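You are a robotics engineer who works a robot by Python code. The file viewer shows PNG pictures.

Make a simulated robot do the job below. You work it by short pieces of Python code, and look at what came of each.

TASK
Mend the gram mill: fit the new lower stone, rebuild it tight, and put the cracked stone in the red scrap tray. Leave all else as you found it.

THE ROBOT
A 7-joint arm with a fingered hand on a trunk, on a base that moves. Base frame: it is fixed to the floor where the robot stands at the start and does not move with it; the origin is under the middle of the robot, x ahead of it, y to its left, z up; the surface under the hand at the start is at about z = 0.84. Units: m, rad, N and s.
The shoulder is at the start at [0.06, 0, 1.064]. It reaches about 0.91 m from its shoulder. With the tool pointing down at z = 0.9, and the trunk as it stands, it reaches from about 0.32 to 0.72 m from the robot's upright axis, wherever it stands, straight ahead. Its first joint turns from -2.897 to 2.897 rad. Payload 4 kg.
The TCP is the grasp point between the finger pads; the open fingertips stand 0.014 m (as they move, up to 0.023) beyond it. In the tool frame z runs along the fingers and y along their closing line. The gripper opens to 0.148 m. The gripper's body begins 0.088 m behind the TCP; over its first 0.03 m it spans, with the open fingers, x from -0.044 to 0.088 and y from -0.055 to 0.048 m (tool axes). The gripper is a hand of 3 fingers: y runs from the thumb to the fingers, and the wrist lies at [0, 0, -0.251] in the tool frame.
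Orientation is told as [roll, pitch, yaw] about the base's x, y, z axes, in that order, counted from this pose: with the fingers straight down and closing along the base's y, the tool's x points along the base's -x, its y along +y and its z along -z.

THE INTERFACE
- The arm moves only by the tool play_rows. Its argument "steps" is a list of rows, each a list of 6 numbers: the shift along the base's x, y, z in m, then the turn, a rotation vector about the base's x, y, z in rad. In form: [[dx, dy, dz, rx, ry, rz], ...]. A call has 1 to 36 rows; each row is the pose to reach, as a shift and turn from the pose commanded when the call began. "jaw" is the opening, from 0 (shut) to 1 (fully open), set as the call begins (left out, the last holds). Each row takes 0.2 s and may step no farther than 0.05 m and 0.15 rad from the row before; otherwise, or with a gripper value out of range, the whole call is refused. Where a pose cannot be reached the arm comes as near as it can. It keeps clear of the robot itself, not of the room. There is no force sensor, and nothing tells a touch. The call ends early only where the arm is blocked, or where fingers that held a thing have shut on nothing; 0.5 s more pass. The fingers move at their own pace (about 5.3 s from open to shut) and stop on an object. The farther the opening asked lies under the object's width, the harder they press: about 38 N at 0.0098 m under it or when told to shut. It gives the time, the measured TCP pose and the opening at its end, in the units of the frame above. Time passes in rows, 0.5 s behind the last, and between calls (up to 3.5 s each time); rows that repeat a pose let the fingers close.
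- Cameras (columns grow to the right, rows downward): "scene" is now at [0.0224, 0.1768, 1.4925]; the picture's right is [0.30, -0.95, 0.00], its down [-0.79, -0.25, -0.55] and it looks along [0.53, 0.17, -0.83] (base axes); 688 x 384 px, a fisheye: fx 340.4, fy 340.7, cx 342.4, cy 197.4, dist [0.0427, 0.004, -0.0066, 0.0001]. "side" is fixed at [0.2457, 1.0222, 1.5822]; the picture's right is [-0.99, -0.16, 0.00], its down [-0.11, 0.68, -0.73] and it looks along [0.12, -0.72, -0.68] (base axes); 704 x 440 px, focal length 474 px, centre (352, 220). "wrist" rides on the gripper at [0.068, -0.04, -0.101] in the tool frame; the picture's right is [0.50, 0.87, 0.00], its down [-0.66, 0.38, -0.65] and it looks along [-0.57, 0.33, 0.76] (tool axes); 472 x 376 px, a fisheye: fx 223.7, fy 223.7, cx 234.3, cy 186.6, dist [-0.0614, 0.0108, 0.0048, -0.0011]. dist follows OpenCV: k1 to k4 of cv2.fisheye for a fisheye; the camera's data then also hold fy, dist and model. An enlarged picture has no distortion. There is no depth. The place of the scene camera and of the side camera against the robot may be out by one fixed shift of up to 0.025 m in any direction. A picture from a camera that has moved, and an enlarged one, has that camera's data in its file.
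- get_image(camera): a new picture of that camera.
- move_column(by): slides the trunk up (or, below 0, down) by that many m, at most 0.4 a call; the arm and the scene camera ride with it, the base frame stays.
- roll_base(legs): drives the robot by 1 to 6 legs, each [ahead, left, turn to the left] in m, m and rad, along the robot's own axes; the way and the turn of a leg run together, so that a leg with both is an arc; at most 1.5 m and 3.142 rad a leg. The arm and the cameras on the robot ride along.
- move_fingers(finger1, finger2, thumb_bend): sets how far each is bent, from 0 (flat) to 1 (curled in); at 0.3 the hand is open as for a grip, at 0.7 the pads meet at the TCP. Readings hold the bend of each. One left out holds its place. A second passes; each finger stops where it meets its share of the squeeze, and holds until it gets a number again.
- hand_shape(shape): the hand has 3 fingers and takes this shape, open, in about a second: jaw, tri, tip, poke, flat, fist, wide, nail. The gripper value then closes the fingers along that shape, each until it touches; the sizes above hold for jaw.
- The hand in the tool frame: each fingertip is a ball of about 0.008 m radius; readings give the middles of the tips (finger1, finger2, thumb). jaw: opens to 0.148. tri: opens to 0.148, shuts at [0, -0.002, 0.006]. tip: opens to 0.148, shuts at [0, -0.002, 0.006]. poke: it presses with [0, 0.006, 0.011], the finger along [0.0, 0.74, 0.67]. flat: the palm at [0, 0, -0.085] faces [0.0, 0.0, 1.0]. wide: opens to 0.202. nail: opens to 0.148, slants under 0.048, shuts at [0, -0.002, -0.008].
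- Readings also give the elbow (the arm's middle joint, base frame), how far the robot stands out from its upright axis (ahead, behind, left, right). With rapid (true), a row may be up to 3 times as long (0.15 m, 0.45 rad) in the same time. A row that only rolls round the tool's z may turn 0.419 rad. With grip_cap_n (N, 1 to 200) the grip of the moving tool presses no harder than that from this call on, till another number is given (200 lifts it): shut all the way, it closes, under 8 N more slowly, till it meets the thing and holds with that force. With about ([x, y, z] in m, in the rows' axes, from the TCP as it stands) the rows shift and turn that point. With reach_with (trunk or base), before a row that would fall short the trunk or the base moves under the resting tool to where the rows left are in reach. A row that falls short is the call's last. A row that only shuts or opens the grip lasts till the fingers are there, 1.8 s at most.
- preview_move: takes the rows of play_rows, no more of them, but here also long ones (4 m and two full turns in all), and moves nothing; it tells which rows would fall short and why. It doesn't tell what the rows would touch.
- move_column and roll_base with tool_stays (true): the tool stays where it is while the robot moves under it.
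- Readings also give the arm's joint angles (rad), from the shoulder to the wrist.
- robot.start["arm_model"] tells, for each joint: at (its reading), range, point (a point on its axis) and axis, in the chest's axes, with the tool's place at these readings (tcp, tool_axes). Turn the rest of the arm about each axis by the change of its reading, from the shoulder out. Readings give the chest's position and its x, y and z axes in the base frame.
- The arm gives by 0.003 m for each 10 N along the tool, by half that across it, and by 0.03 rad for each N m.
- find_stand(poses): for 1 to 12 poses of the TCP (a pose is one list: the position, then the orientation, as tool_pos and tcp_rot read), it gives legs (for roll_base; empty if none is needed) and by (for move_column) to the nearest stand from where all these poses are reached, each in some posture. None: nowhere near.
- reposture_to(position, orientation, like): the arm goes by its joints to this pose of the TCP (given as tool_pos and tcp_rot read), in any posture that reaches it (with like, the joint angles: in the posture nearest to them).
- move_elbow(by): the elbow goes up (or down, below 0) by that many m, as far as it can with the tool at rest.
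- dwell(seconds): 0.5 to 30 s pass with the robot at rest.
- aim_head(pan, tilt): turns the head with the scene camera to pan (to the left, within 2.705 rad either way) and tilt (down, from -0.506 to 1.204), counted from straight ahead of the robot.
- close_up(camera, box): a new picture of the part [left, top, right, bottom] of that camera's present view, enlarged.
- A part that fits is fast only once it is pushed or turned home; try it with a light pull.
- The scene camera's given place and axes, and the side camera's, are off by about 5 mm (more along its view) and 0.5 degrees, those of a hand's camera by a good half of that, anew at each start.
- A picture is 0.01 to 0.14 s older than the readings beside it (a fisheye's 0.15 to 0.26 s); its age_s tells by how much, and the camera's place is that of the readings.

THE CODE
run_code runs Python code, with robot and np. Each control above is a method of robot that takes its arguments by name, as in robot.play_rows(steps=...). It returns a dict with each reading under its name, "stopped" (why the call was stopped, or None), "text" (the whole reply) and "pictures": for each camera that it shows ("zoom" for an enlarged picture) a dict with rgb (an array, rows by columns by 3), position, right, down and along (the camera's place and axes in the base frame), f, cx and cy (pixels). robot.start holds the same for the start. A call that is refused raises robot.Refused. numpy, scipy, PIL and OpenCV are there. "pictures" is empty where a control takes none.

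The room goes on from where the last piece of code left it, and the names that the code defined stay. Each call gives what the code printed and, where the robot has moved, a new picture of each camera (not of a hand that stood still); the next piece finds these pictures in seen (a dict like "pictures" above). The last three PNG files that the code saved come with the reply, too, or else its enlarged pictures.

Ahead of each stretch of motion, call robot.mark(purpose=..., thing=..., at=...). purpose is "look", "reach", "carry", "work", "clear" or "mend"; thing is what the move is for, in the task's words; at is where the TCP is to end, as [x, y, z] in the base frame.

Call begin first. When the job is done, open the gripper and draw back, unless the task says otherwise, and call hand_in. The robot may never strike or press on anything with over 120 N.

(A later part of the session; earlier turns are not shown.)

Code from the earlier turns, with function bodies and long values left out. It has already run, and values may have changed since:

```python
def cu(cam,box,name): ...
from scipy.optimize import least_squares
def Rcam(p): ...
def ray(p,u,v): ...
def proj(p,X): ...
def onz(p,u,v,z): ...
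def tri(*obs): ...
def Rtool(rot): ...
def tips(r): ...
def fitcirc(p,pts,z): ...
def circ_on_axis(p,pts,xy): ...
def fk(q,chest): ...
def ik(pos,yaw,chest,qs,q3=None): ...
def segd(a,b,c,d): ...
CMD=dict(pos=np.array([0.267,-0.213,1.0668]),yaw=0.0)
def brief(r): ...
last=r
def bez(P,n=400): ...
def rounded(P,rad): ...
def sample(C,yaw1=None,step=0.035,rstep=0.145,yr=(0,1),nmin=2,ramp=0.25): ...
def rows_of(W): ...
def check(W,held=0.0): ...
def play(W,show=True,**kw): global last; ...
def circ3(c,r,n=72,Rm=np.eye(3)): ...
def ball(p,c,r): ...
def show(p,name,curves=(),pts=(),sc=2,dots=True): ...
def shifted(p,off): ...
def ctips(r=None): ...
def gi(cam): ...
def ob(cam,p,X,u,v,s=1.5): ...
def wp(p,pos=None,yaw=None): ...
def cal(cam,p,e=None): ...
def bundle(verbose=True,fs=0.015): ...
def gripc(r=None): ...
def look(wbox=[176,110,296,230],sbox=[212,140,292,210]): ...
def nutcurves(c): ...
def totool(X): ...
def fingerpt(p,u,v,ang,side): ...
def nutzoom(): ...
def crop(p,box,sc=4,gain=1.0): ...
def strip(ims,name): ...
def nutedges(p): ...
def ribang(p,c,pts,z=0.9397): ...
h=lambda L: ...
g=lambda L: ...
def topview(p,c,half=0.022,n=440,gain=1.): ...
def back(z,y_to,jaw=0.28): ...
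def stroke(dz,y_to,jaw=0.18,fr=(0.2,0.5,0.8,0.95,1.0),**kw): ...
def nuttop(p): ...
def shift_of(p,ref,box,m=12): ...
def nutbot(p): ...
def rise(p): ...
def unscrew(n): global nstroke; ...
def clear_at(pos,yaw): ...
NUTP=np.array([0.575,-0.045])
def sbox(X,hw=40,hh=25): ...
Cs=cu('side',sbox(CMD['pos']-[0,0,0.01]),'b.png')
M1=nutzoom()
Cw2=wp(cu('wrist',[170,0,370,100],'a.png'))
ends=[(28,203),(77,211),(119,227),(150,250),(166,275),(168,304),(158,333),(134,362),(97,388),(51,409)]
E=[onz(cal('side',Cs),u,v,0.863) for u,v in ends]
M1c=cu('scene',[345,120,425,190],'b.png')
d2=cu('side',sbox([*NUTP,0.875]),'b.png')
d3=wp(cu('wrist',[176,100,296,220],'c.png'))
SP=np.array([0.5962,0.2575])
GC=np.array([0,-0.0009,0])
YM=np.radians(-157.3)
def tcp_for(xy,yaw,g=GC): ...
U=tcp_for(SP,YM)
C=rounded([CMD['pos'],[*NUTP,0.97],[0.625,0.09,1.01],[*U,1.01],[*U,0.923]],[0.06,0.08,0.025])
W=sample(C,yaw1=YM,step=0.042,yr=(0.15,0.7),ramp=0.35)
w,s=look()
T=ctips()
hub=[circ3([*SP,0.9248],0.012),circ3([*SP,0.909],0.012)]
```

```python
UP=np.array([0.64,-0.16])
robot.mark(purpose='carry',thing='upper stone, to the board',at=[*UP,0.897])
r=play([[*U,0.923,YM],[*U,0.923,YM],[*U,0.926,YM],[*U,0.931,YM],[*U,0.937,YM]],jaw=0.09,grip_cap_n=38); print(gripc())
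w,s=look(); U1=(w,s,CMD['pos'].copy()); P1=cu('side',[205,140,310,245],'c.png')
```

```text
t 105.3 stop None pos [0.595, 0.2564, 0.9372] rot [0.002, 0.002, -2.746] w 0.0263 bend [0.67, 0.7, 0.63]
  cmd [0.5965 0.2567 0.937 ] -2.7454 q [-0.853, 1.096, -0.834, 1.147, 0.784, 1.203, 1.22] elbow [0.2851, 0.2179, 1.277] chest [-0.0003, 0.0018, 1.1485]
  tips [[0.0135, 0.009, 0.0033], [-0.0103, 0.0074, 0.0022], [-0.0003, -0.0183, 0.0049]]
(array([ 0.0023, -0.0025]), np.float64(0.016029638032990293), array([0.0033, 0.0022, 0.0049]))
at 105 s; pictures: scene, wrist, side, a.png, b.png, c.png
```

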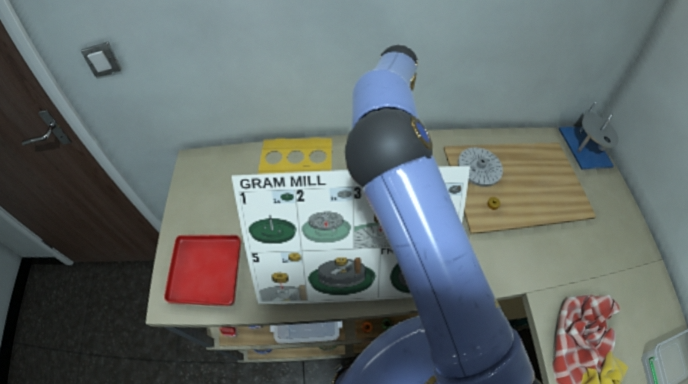

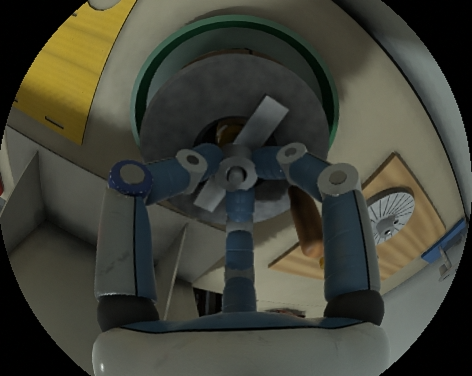

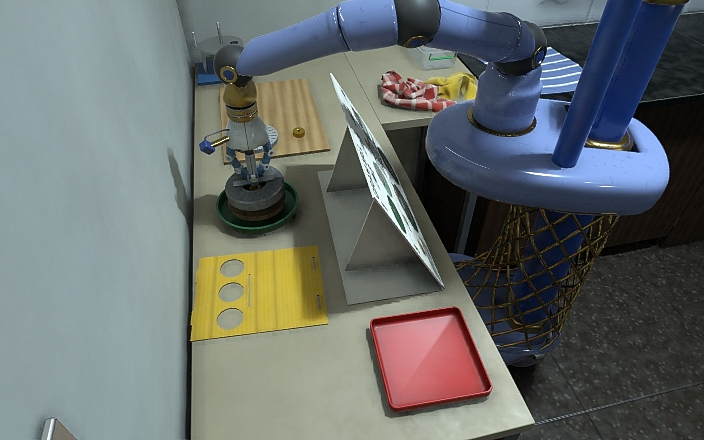

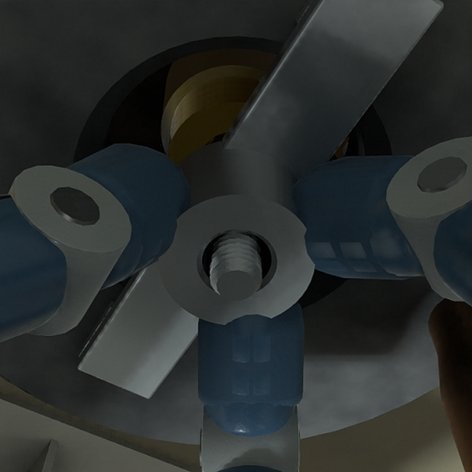

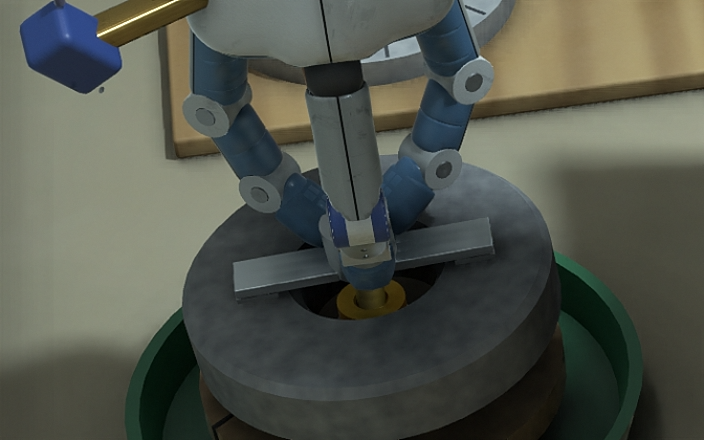

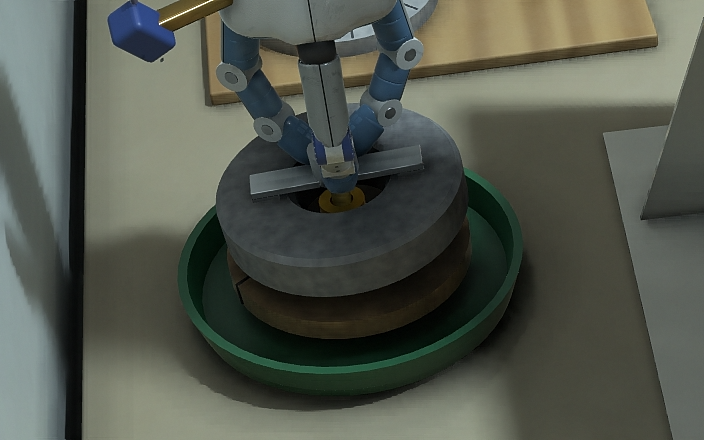

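```python
C=rounded([CMD['pos'],[*U,1.03],[0.645,0.07,1.03],[*UP,1.0],[*UP,0.905]],[0.03,0.09,0.06])
W=sample(C,step=0.036,ramp=0.4); check(W); print(W[:5])
r=play(W); print(gripc())
w,s=look(sbox=sbox([*UP,0.885],48,30)); U2=(w,s,CMD['pos'].copy())
M2=cu('side',[218,168,298,228],'c.png')
```

```text
rows 23 forearm axis to card 0.137 tool axis to card 0.182 ik err 0.0 q end [-0.1   1.17 -0.8   1.09  0.8   1.18  0.51]
[[ 0.5965  0.2567  0.9443 -2.7454]
 [ 0.5965  0.2567  0.9554 -2.7454]
 [ 0.5965  0.2567  0.9704 -2.7454]
 [ 0.5965  0.2567  0.9892 -2.7454]
 [ 0.5969  0.2553  1.0118 -2.7454]]
t 110.9 stop None pos [0.6398, -0.1608, 0.9077] rot [0.0, 0.002, -2.746] w 0.0262 bend [0.67, 0.7, 0.63]
  cmd [ 0.64  -0.16   0.905] -2.7454 q [-0.106, 1.161, -0.799, 1.101, 0.798, 1.168, 0.515] elbow [0.3771, 0.0076, 1.2586] chest [0.0008, -0.0005, 1.1489]
  tips [[0.0147, 0.0074, 0.0038], [-0.01, 0.007, 0.0012], [0.0006, -0.0193, 0.0033]]
(array([ 0.0025, -0.0032]), np.float64(0.016173844964799622), array([0.0038, 0.0012, 0.0033]))
at 111 s; pictures: scene, wrist, side, a.png, b.png, c.png
```

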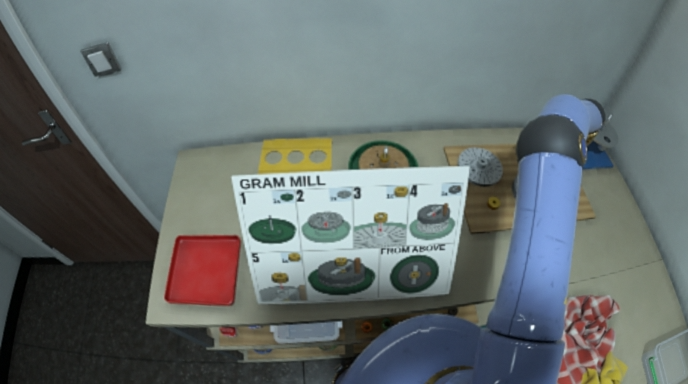

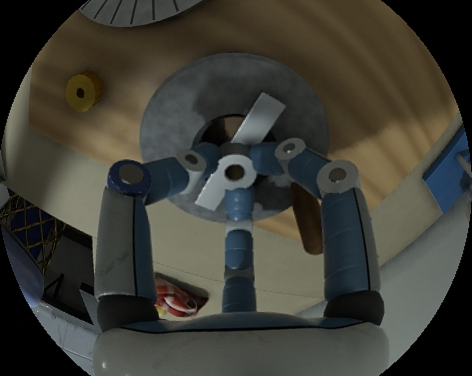

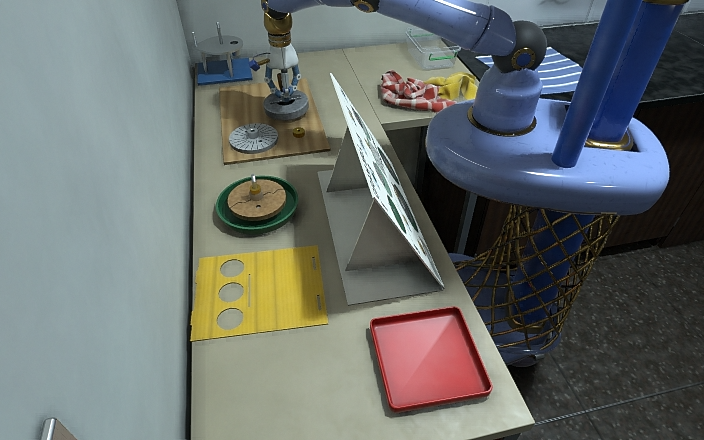

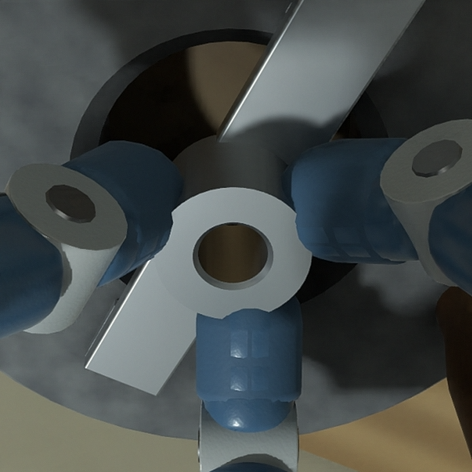

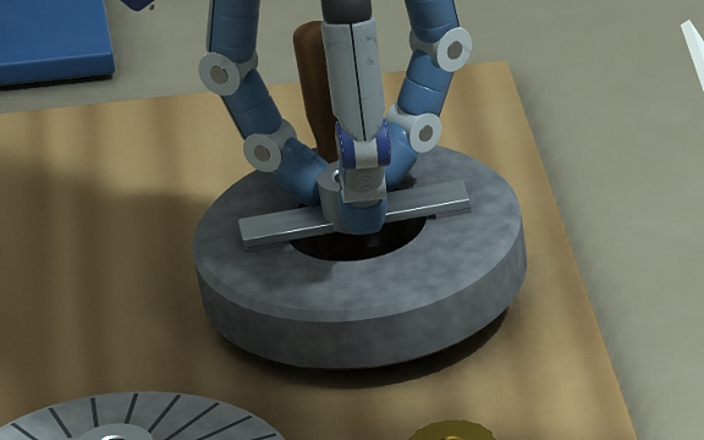

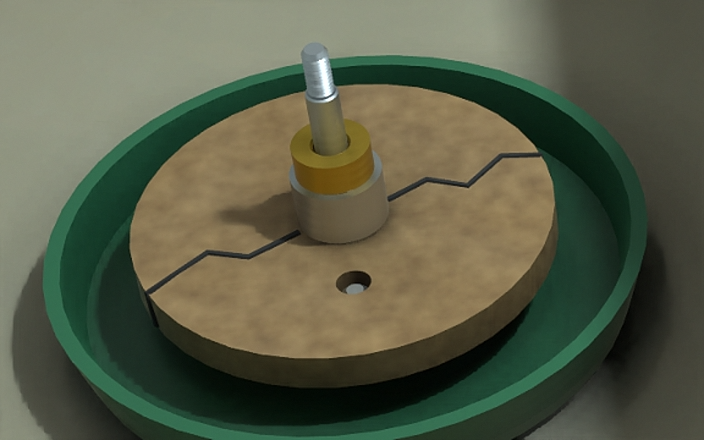

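```python
M2c=cu('scene',[350,130,420,180],'c.png')
r=play([[*UP,z,YM] for z in (0.899,0.895,0.893,0.892)])
e1=cu('side',sbox([*UP,0.885],48,30),'a.png')
def zon(p,u,v,xy):
    f=lambda z: proj(p,[*xy,z[0]])[0]-[u,v]
    s=least_squares(f,[0.9]); return round(s.x[0],4),s.fun.round(1)
pm=cal('side',M2)
for nm,(u,v) in dict(sp=(314,49),shoulder=(322,94),spacer_top=(330,144)).items(): print(nm,zon(pm,u,v,[0.5965,0.2577]))
A=[0.5965,0.2577]
show(pm,'b.png',[circ3([*A,0.905],0.012),circ3([*A,0.895],0.012),circ3([*A,0.895],0.014),circ3([*A,0.877],0.014),circ3([*A,0.877],0.065,200),circ3([*A,0.865],0.065,200)])
print('hole',onz(pm,353.5,282.5,0.877)-[*A,0])
```

```text
t 111.9 stop None pos [0.6398, -0.1608, 0.8947] rot [0.0, 0.004, -2.746] w 0.0264 bend [0.67, 0.69, 0.63]
  cmd [ 0.64  -0.16   0.892] -2.7454 q [-0.103, 1.176, -0.787, 1.107, 0.803, 1.147, 0.51] elbow [0.3795, 0.0032, 1.256] chest [0.0004, -0.0004, 1.1489]
  tips [[0.0147, 0.0074, 0.0038], [-0.01, 0.007, 0.0012], [0.0006, -0.0193, 0.0033]]
sp (np.float64(0.9416), array([-0.1,  0. ]))
shoulder (np.float64(0.9246), array([-0.,  0.]))
spacer_top (np.float64(0.9053), array([ 0.9, -0.2]))
hole [-0.0124  0.0297  0.877 ]
at 112 s; pictures: scene, wrist, side, c.png, a.png, b.png
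```

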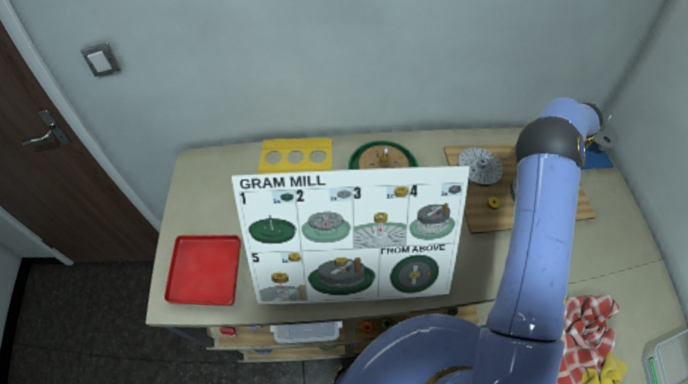

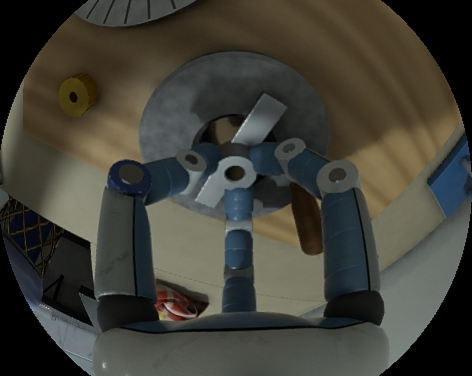

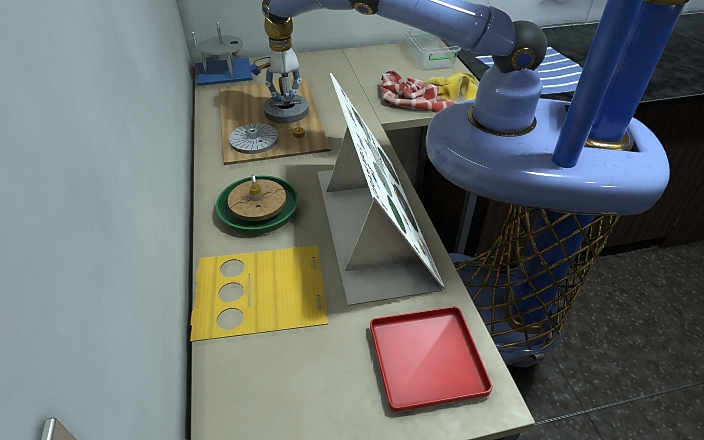

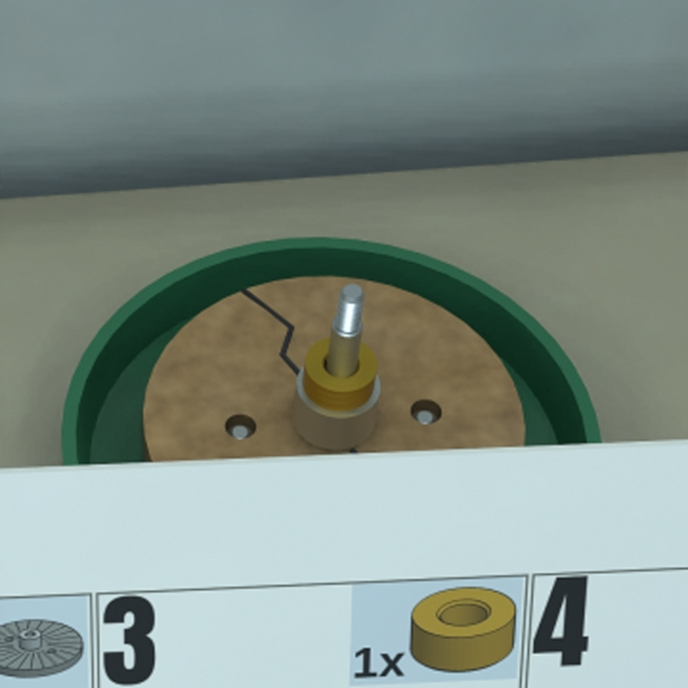

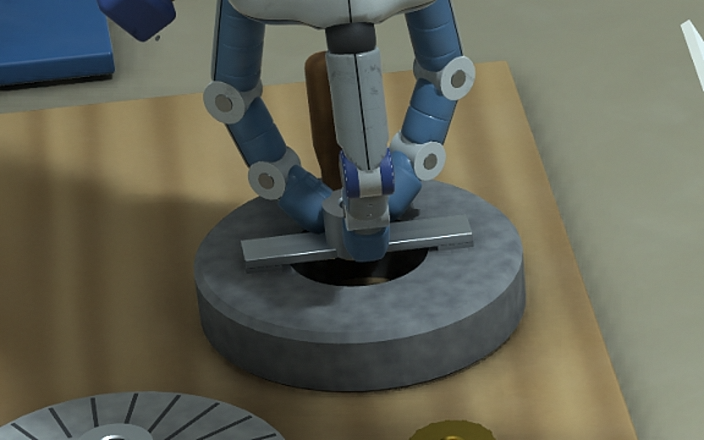

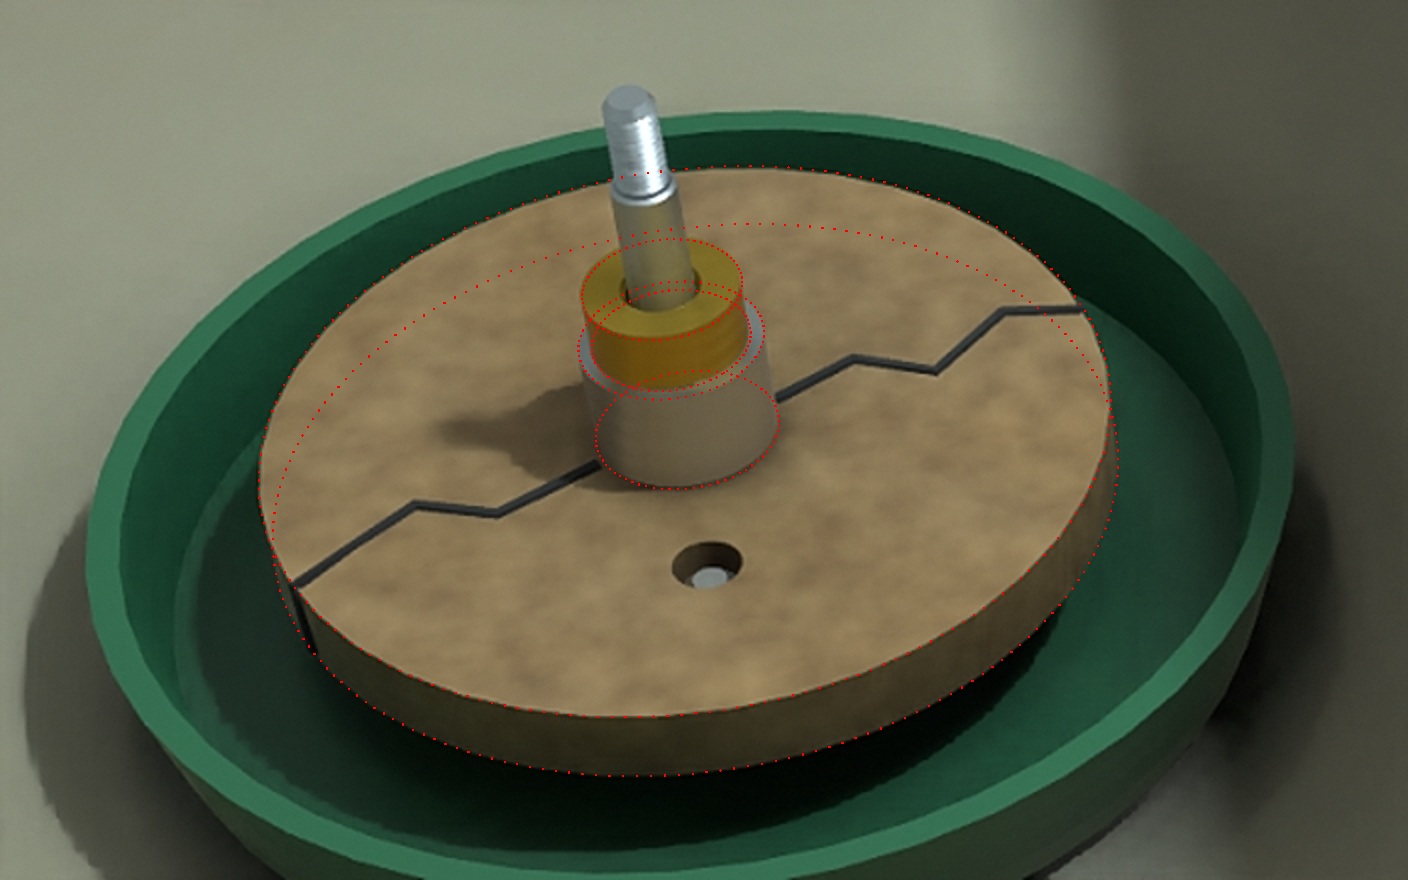

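```python
for P in ([0.575,0.015,0.865],[0.58,0.01,0.865],[0.53,-0.01,0.865],[0.63,0.115,0.853],[0.688,0.002,0.88]):
    print(P,clear_at(P,np.radians(-180)))
robot.mark(purpose='clear',thing='upper stone',at=[*UP,0.905])
r=play([[*UP,0.8925,YM],[*UP,0.896,YM],[*UP,0.905,YM]],jaw=0.245)
UP_B=(wp(cu('wrist',[176,100,296,220],'c.png')),cu('side',sbox([*UP,0.885],48,30),'c.png'),r)
YS=np.radians(-195)
Us=tcp_for(SP,YS)
robot.mark(purpose='reach',thing='brass spacer',at=[*Us,0.9075])
C=rounded([CMD['pos'],[*UP,0.99],[0.645,0.07,1.0],[*Us,0.995],[*Us,0.9075]],[0.05,0.09,0.03])
W=sample(C,yaw1=YS,step=0.044,yr=(0.25,0.8),ramp=0.35); check(W)
r=play(W)
w,s=look(sbox=[218,158,298,218]); T=ctips()
cv=[circ3([*SP,0.905],0.012),circ3([*SP,0.895],0.012)]
show(cal('wrist',w),'a.png',cv+[ball(w,t,0.008) for t in T],[[*SP,0.9418]])
show(cal('side',s),'b.png',cv+[ball(s,t,0.008) for t in T],[[*SP,0.9418]])
UP_S=cu('side',sbox([*UP,0.885],48,30),'c.png')
```

```text
[0.575, 0.015, 0.865] ([0.064, 0.085, 0.104, 0.116, 0.125], 0.0)
[0.58, 0.01, 0.865] ([0.065, 0.087, 0.108, 0.121, 0.13], 0.0)
[0.53, -0.01, 0.865] ([0.065, 0.088, 0.106, 0.116, 0.121], 0.0)
[0.63, 0.115, 0.853] ([0.06, 0.081, 0.093, 0.096, 0.098], 0.0)
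[0.688, 0.002, 0.88] ([0.07, 0.092, 0.117, 0.136, 0.149], 0.0)
t 114.3 stop None pos [0.6388, -0.1608, 0.9056] rot [0.0, 0.004, -2.746] w 0.0362 bend [0.6, 0.6, 0.6]
  cmd [ 0.64  -0.16   0.905] -2.7454 q [-0.105, 1.157, -0.792, 1.105, 0.791, 1.164, 0.515] elbow [0.3798, 0.0101, 1.2614] chest [0.0002, 0.0, 1.1485]
  tips [[0.0228, 0.0135, 0.0065], [-0.0226, 0.0128, 0.0055], [-0.0004, -0.0256, 0.0061]]
rows 18 forearm axis to card 0.107 tool axis to card 0.182 ik err 0.0 q end [-0.88  1.18 -0.9   1.15  0.9   1.2   1.83]
t 118.3 stop None pos [0.596, 0.2575, 0.9057] rot [0.002, -0.002, 2.885] w 0.0362 bend [0.6, 0.6, 0.6]
  cmd [0.596  0.2566 0.9075] -3.4034 q [-0.873, 1.183, -0.895, 1.14, 0.89, 1.197, 1.834] elbow [0.2879, 0.2289, 1.2574] chest [0.0002, 0.0002, 1.1489]
  tips [[0.0228, 0.0135, 0.0065], [-0.0226, 0.0128, 0.0055], [-0.0004, -0.0256, 0.0061]]
at 118 s; pictures: scene, wrist, side, a.png, b.png, c.png
```

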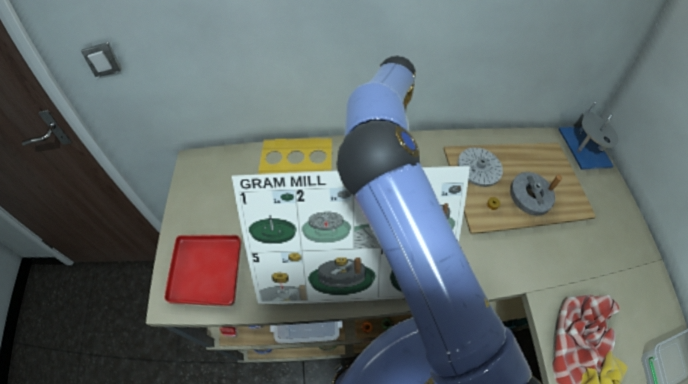

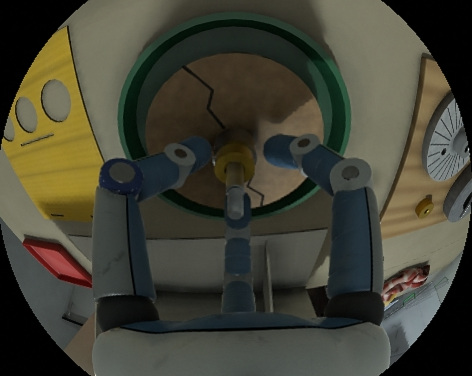

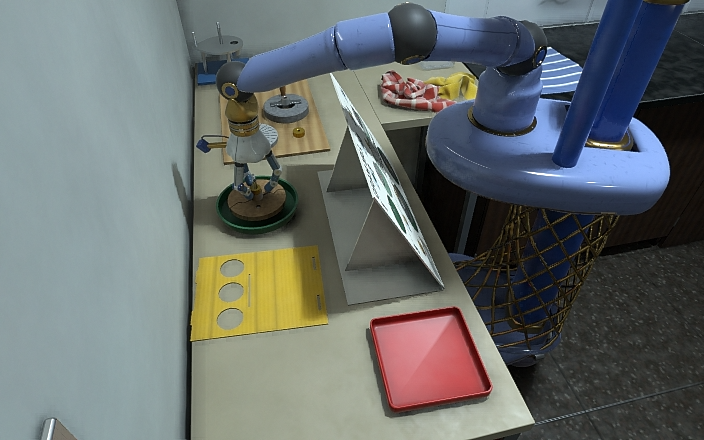

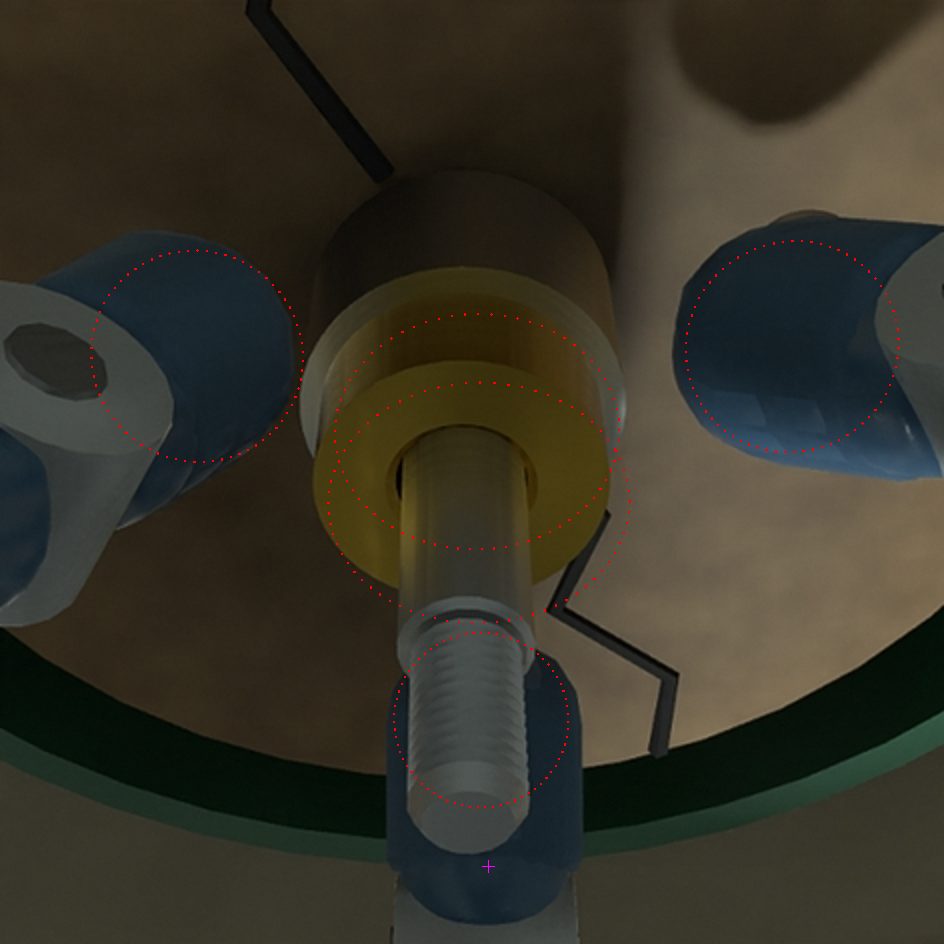

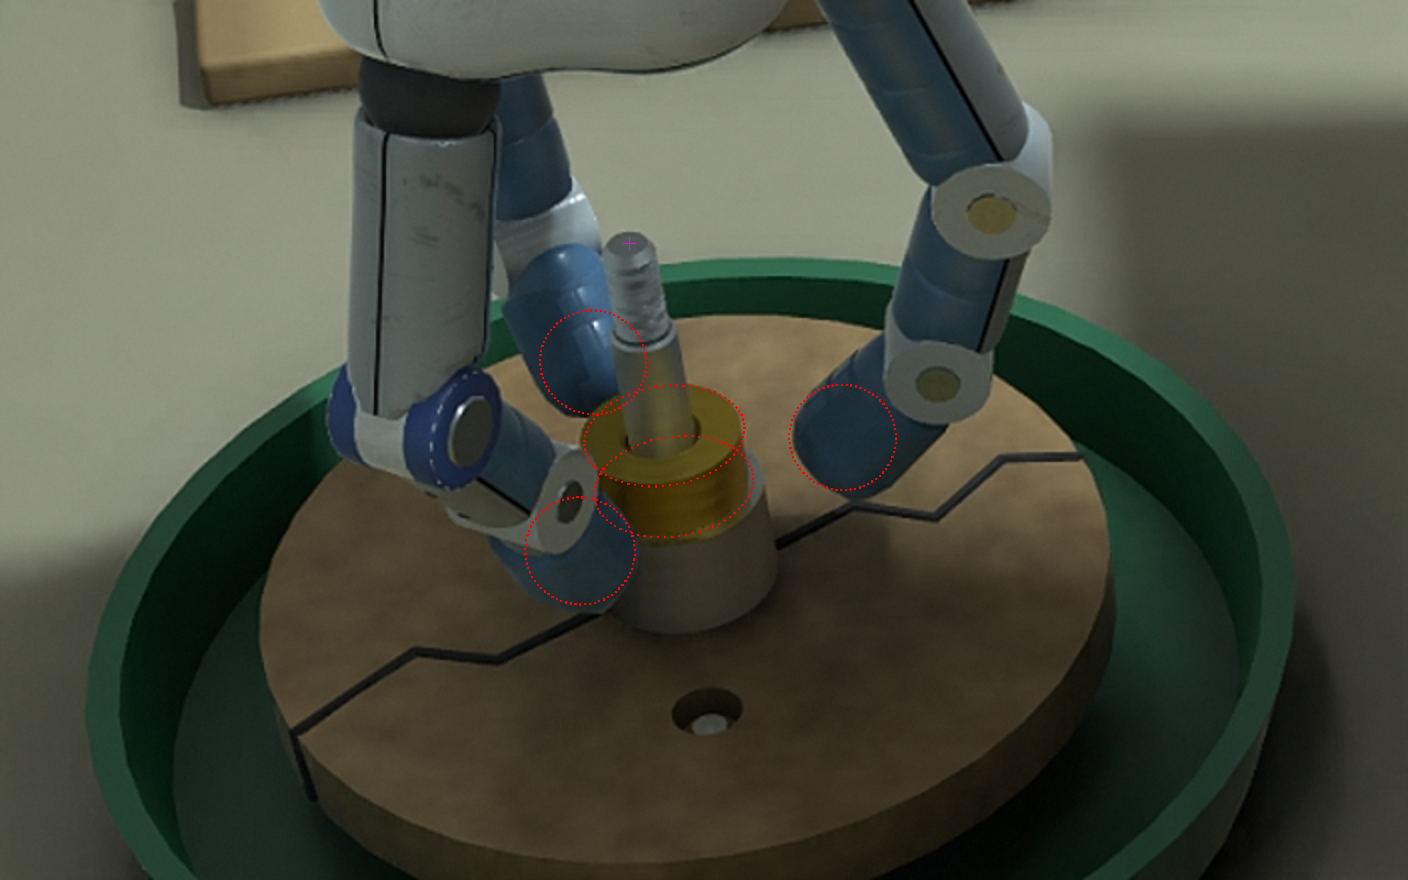

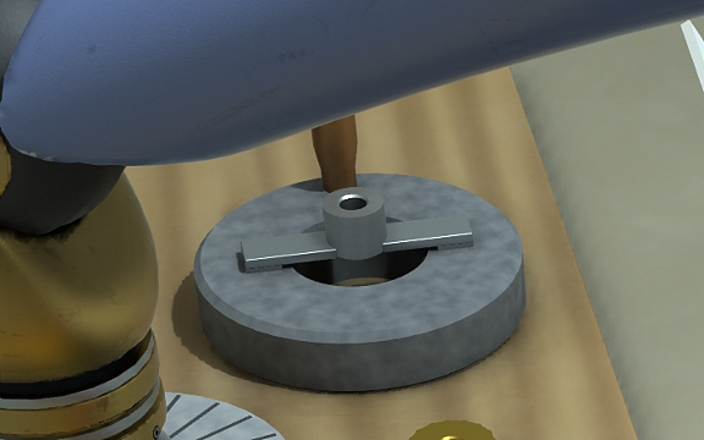

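```python
UP_C=cu('scene',[500,160,566,226],'c.png')
SP=np.array([0.5964,0.258]); Us=tcp_for(SP,YS)
SPP=np.array([0.578,0.013])
robot.mark(purpose='carry',thing='brass spacer, to the board',at=[*SPP,0.865])
r=play([[*Us,0.9075,YS]]*4+[[*Us,0.910,YS],[*Us,0.917,YS]],jaw=0.13,grip_cap_n=12); print(gripc())
w,s=look(sbox=[218,158,298,218]); S1=(w,s,CMD['pos'].copy())
```

```text
t 120.8 stop None pos [0.5956, 0.2573, 0.9168] rot [0.002, -0.001, 2.885] w 0.022 bend [0.65, 0.66, 0.64]
  cmd [0.5962 0.2571 0.917 ] -3.4034 q [-0.885, 1.183, -0.934, 1.134, 0.911, 1.227, 1.829] elbow [0.2884, 0.2287, 1.2574] chest [0.0003, 0.0002, 1.1488]
  tips [[0.0151, 0.0083, 0.0053], [-0.015, 0.008, 0.0047], [-0.0005, -0.0181, 0.0048]]
(array([ 0.0001, -0.0007]), np.float64(0.017443825583311735), array([0.0053, 0.0047, 0.0048]))
at 121 s; pictures: scene, wrist, side, c.png, a.png, b.png
```

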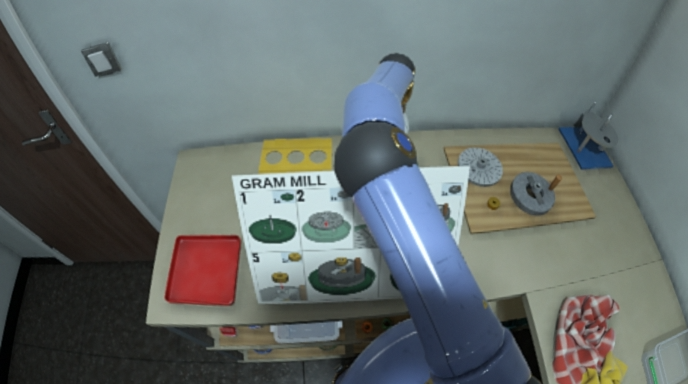

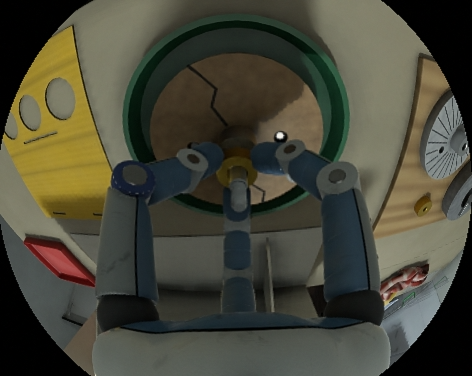

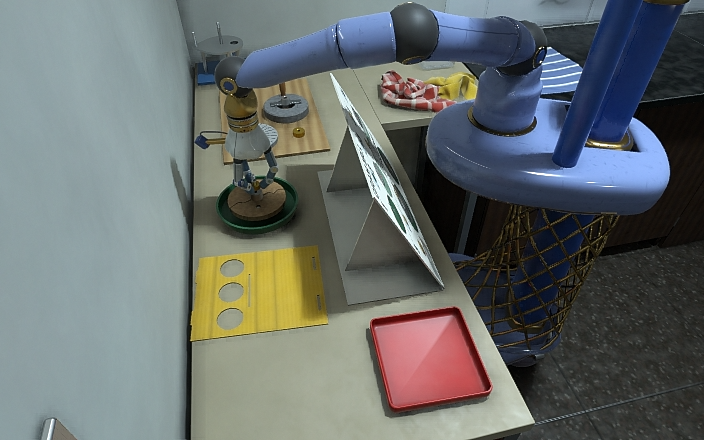

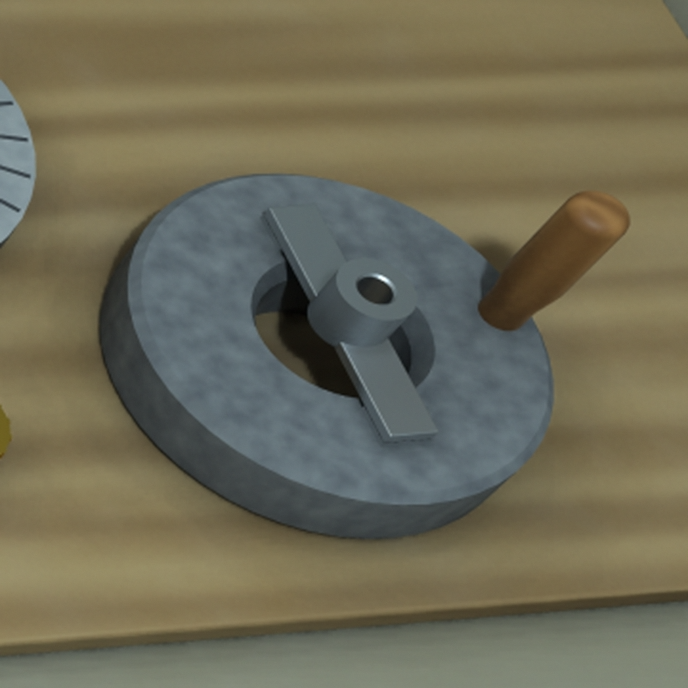

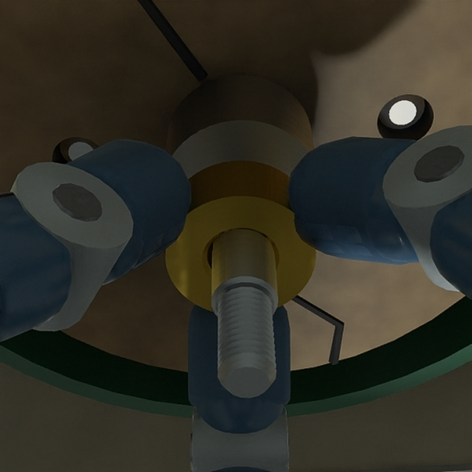

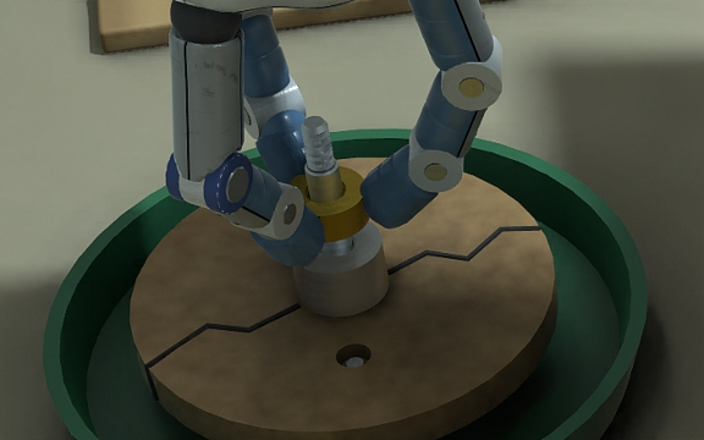

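```python
C=rounded([CMD['pos'],[*Us,0.995],[0.625,0.11,0.98],[*SPP,0.945],[*SPP,0.8645]],[0.028,0.07,0.05])
W=sample(C,step=0.038,ramp=0.4); W=np.vstack([W[:-1],[*SPP,0.8675,YS],W[-1]]); check(W)
r=play(W)
d1=cu('side',sbox([*SPP,0.875]),'a.png')
robot.mark(purpose='clear',thing='brass spacer',at=[*SPP,0.88])
r=play([[*SPP,0.8645,YS],[*SPP,0.868,YS],[*SPP,0.879,YS]],jaw=0.27)
d2=cu('side',sbox([*SPP,0.875]),'b.png'); d3=wp(cu('wrist',[176,100,296,220],'c.png')); SP_B=(d2,d3)
```

```text
rows 16 forearm axis to card 0.081 tool axis to card 0.145 ik err 0.0 q end [-0.59  1.1  -0.88  1.57  0.98  0.97  1.21]
t 124.5 stop None pos [0.5771, 0.0119, 0.8644] rot [0.002, -0.002, 2.885] w 0.0216 bend [0.65, 0.66, 0.64]
  cmd [0.578  0.013  0.8645] -3.4034 q [-0.578, 1.087, -0.86, 1.567, 0.96, 0.958, 1.222] elbow [0.3343, 0.1446, 1.2875] chest [-0.0004, 0.0006, 1.1496]
  tips [[0.0149, 0.0087, 0.0057], [-0.0137, 0.0077, 0.0051], [-0.0005, -0.0181, 0.0048]]
t 126.3 stop None pos [0.5769, 0.0143, 0.8797] rot [0.002, -0.001, 2.885] w 0.0393 bend [0.59, 0.59, 0.59]
  cmd [0.578 0.013 0.879] -3.4034 q [-0.599, 1.07, -0.894, 1.573, 0.958, 0.99, 1.223] elbow [0.33, 0.1492, 1.2917] chest [0.0007, 0.0003, 1.1489]
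  tips [[0.0241, 0.0148, 0.0064], [-0.024, 0.0144, 0.0055], [-0.0001, -0.0274, 0.0066]]
at 126 s; pictures: scene, wrist, side, a.png, b.png, c.png
```

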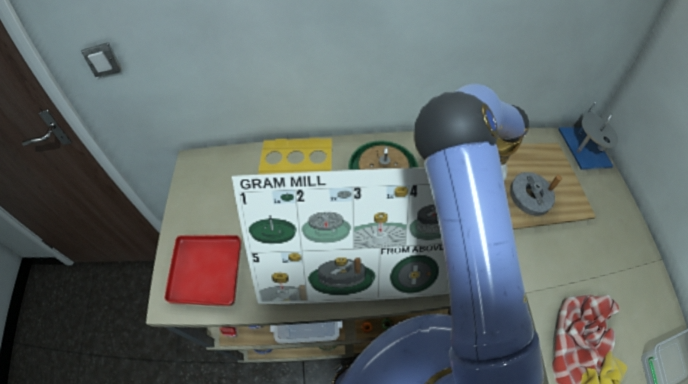

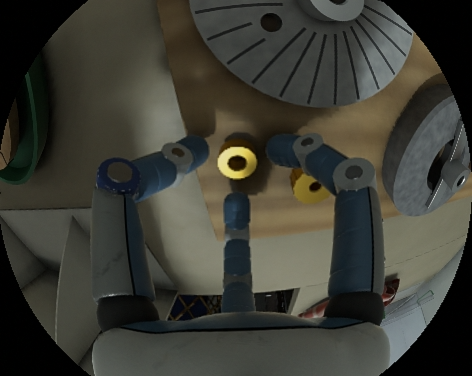

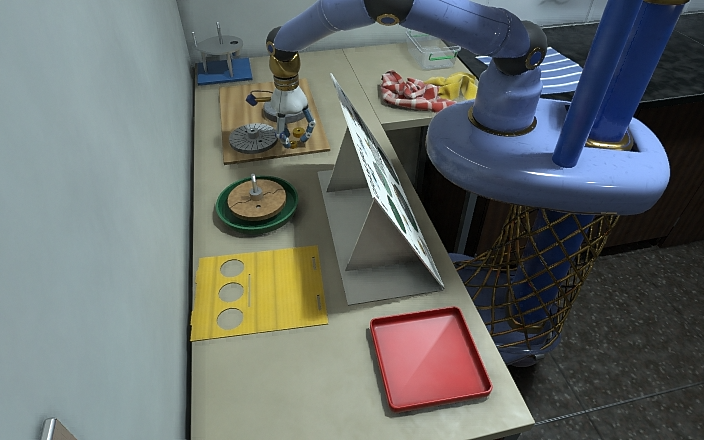

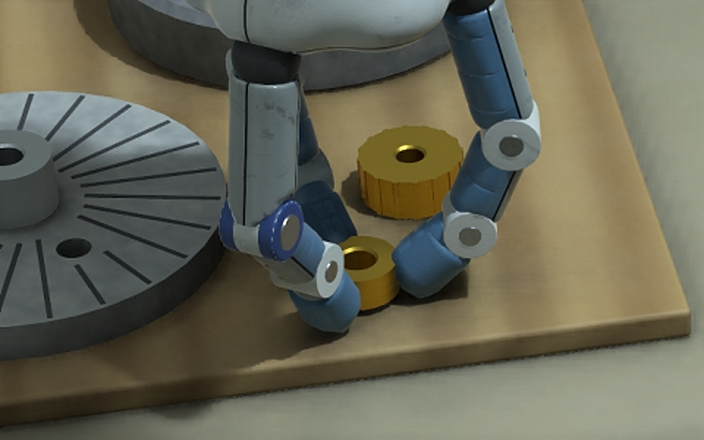

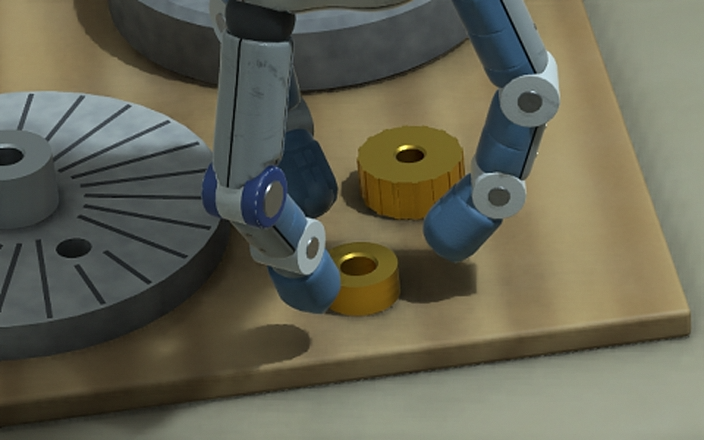

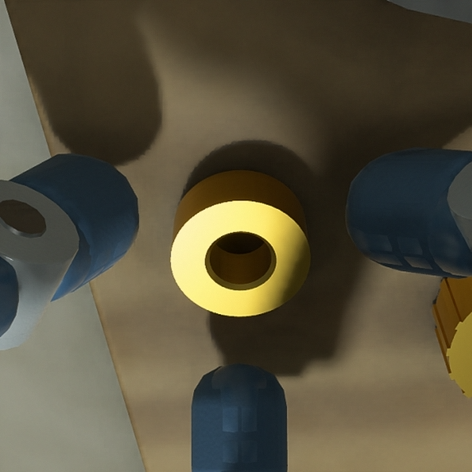

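```python
NW1=wp(gi('wrist')); NW2=wp(cu('wrist',[240,0,380,70],'c.png')); NW_r=last
M3=cu('side',[218,158,298,218],'b.png')
robot.mark(purpose='reach',thing='cracked lower stone, by its hub',at=[*Us,0.8935])
C=rounded([CMD['pos'],[*SPP,0.945],[0.625,0.11,0.98],[*Us,0.99],[*Us,0.8935]],[0.05,0.07,0.03])
W=sample(C,step=0.042,ramp=0.4); check(W)
r=play(W)
w,s=look(sbox=[218,158,298,218]); T=ctips(); L0=(w,s,wp(gi('wrist')))
cv=[circ3([*SP,0.895],0.014),circ3([*SP,0.877],0.014)]
show(cal('wrist',w),'a.png',cv+[ball(w,t,0.008) for t in T],[[*SP,0.9418]])
show(cal('side',s),'b.png',cv+[ball(s,t,0.008) for t in T],[[*SP,0.9418]])
TR0=cu('side',[350,290,510,420],'c.png')
```

```text
rows 14 forearm axis to card 0.097 tool axis to card 0.145 ik err 0.0 q end [-0.88  1.21 -0.91  1.15  0.93  1.18  1.82]
t 129.5 stop None pos [0.5965, 0.2566, 0.8941] rot [0.002, -0.002, 2.885] w 0.0393 bend [0.59, 0.59, 0.59]
  cmd [0.5962 0.2571 0.8935] -3.4034 q [-0.873, 1.208, -0.899, 1.138, 0.911, 1.183, 1.827] elbow [0.2895, 0.2264, 1.2449] chest [0.0009, 0.0003, 1.149]
  tips [[0.0241, 0.0148, 0.0064], [-0.024, 0.0144, 0.0055], [-0.0001, -0.0274, 0.0066]]
at 130 s; pictures: scene, wrist, side, a.png, b.png, c.png
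```

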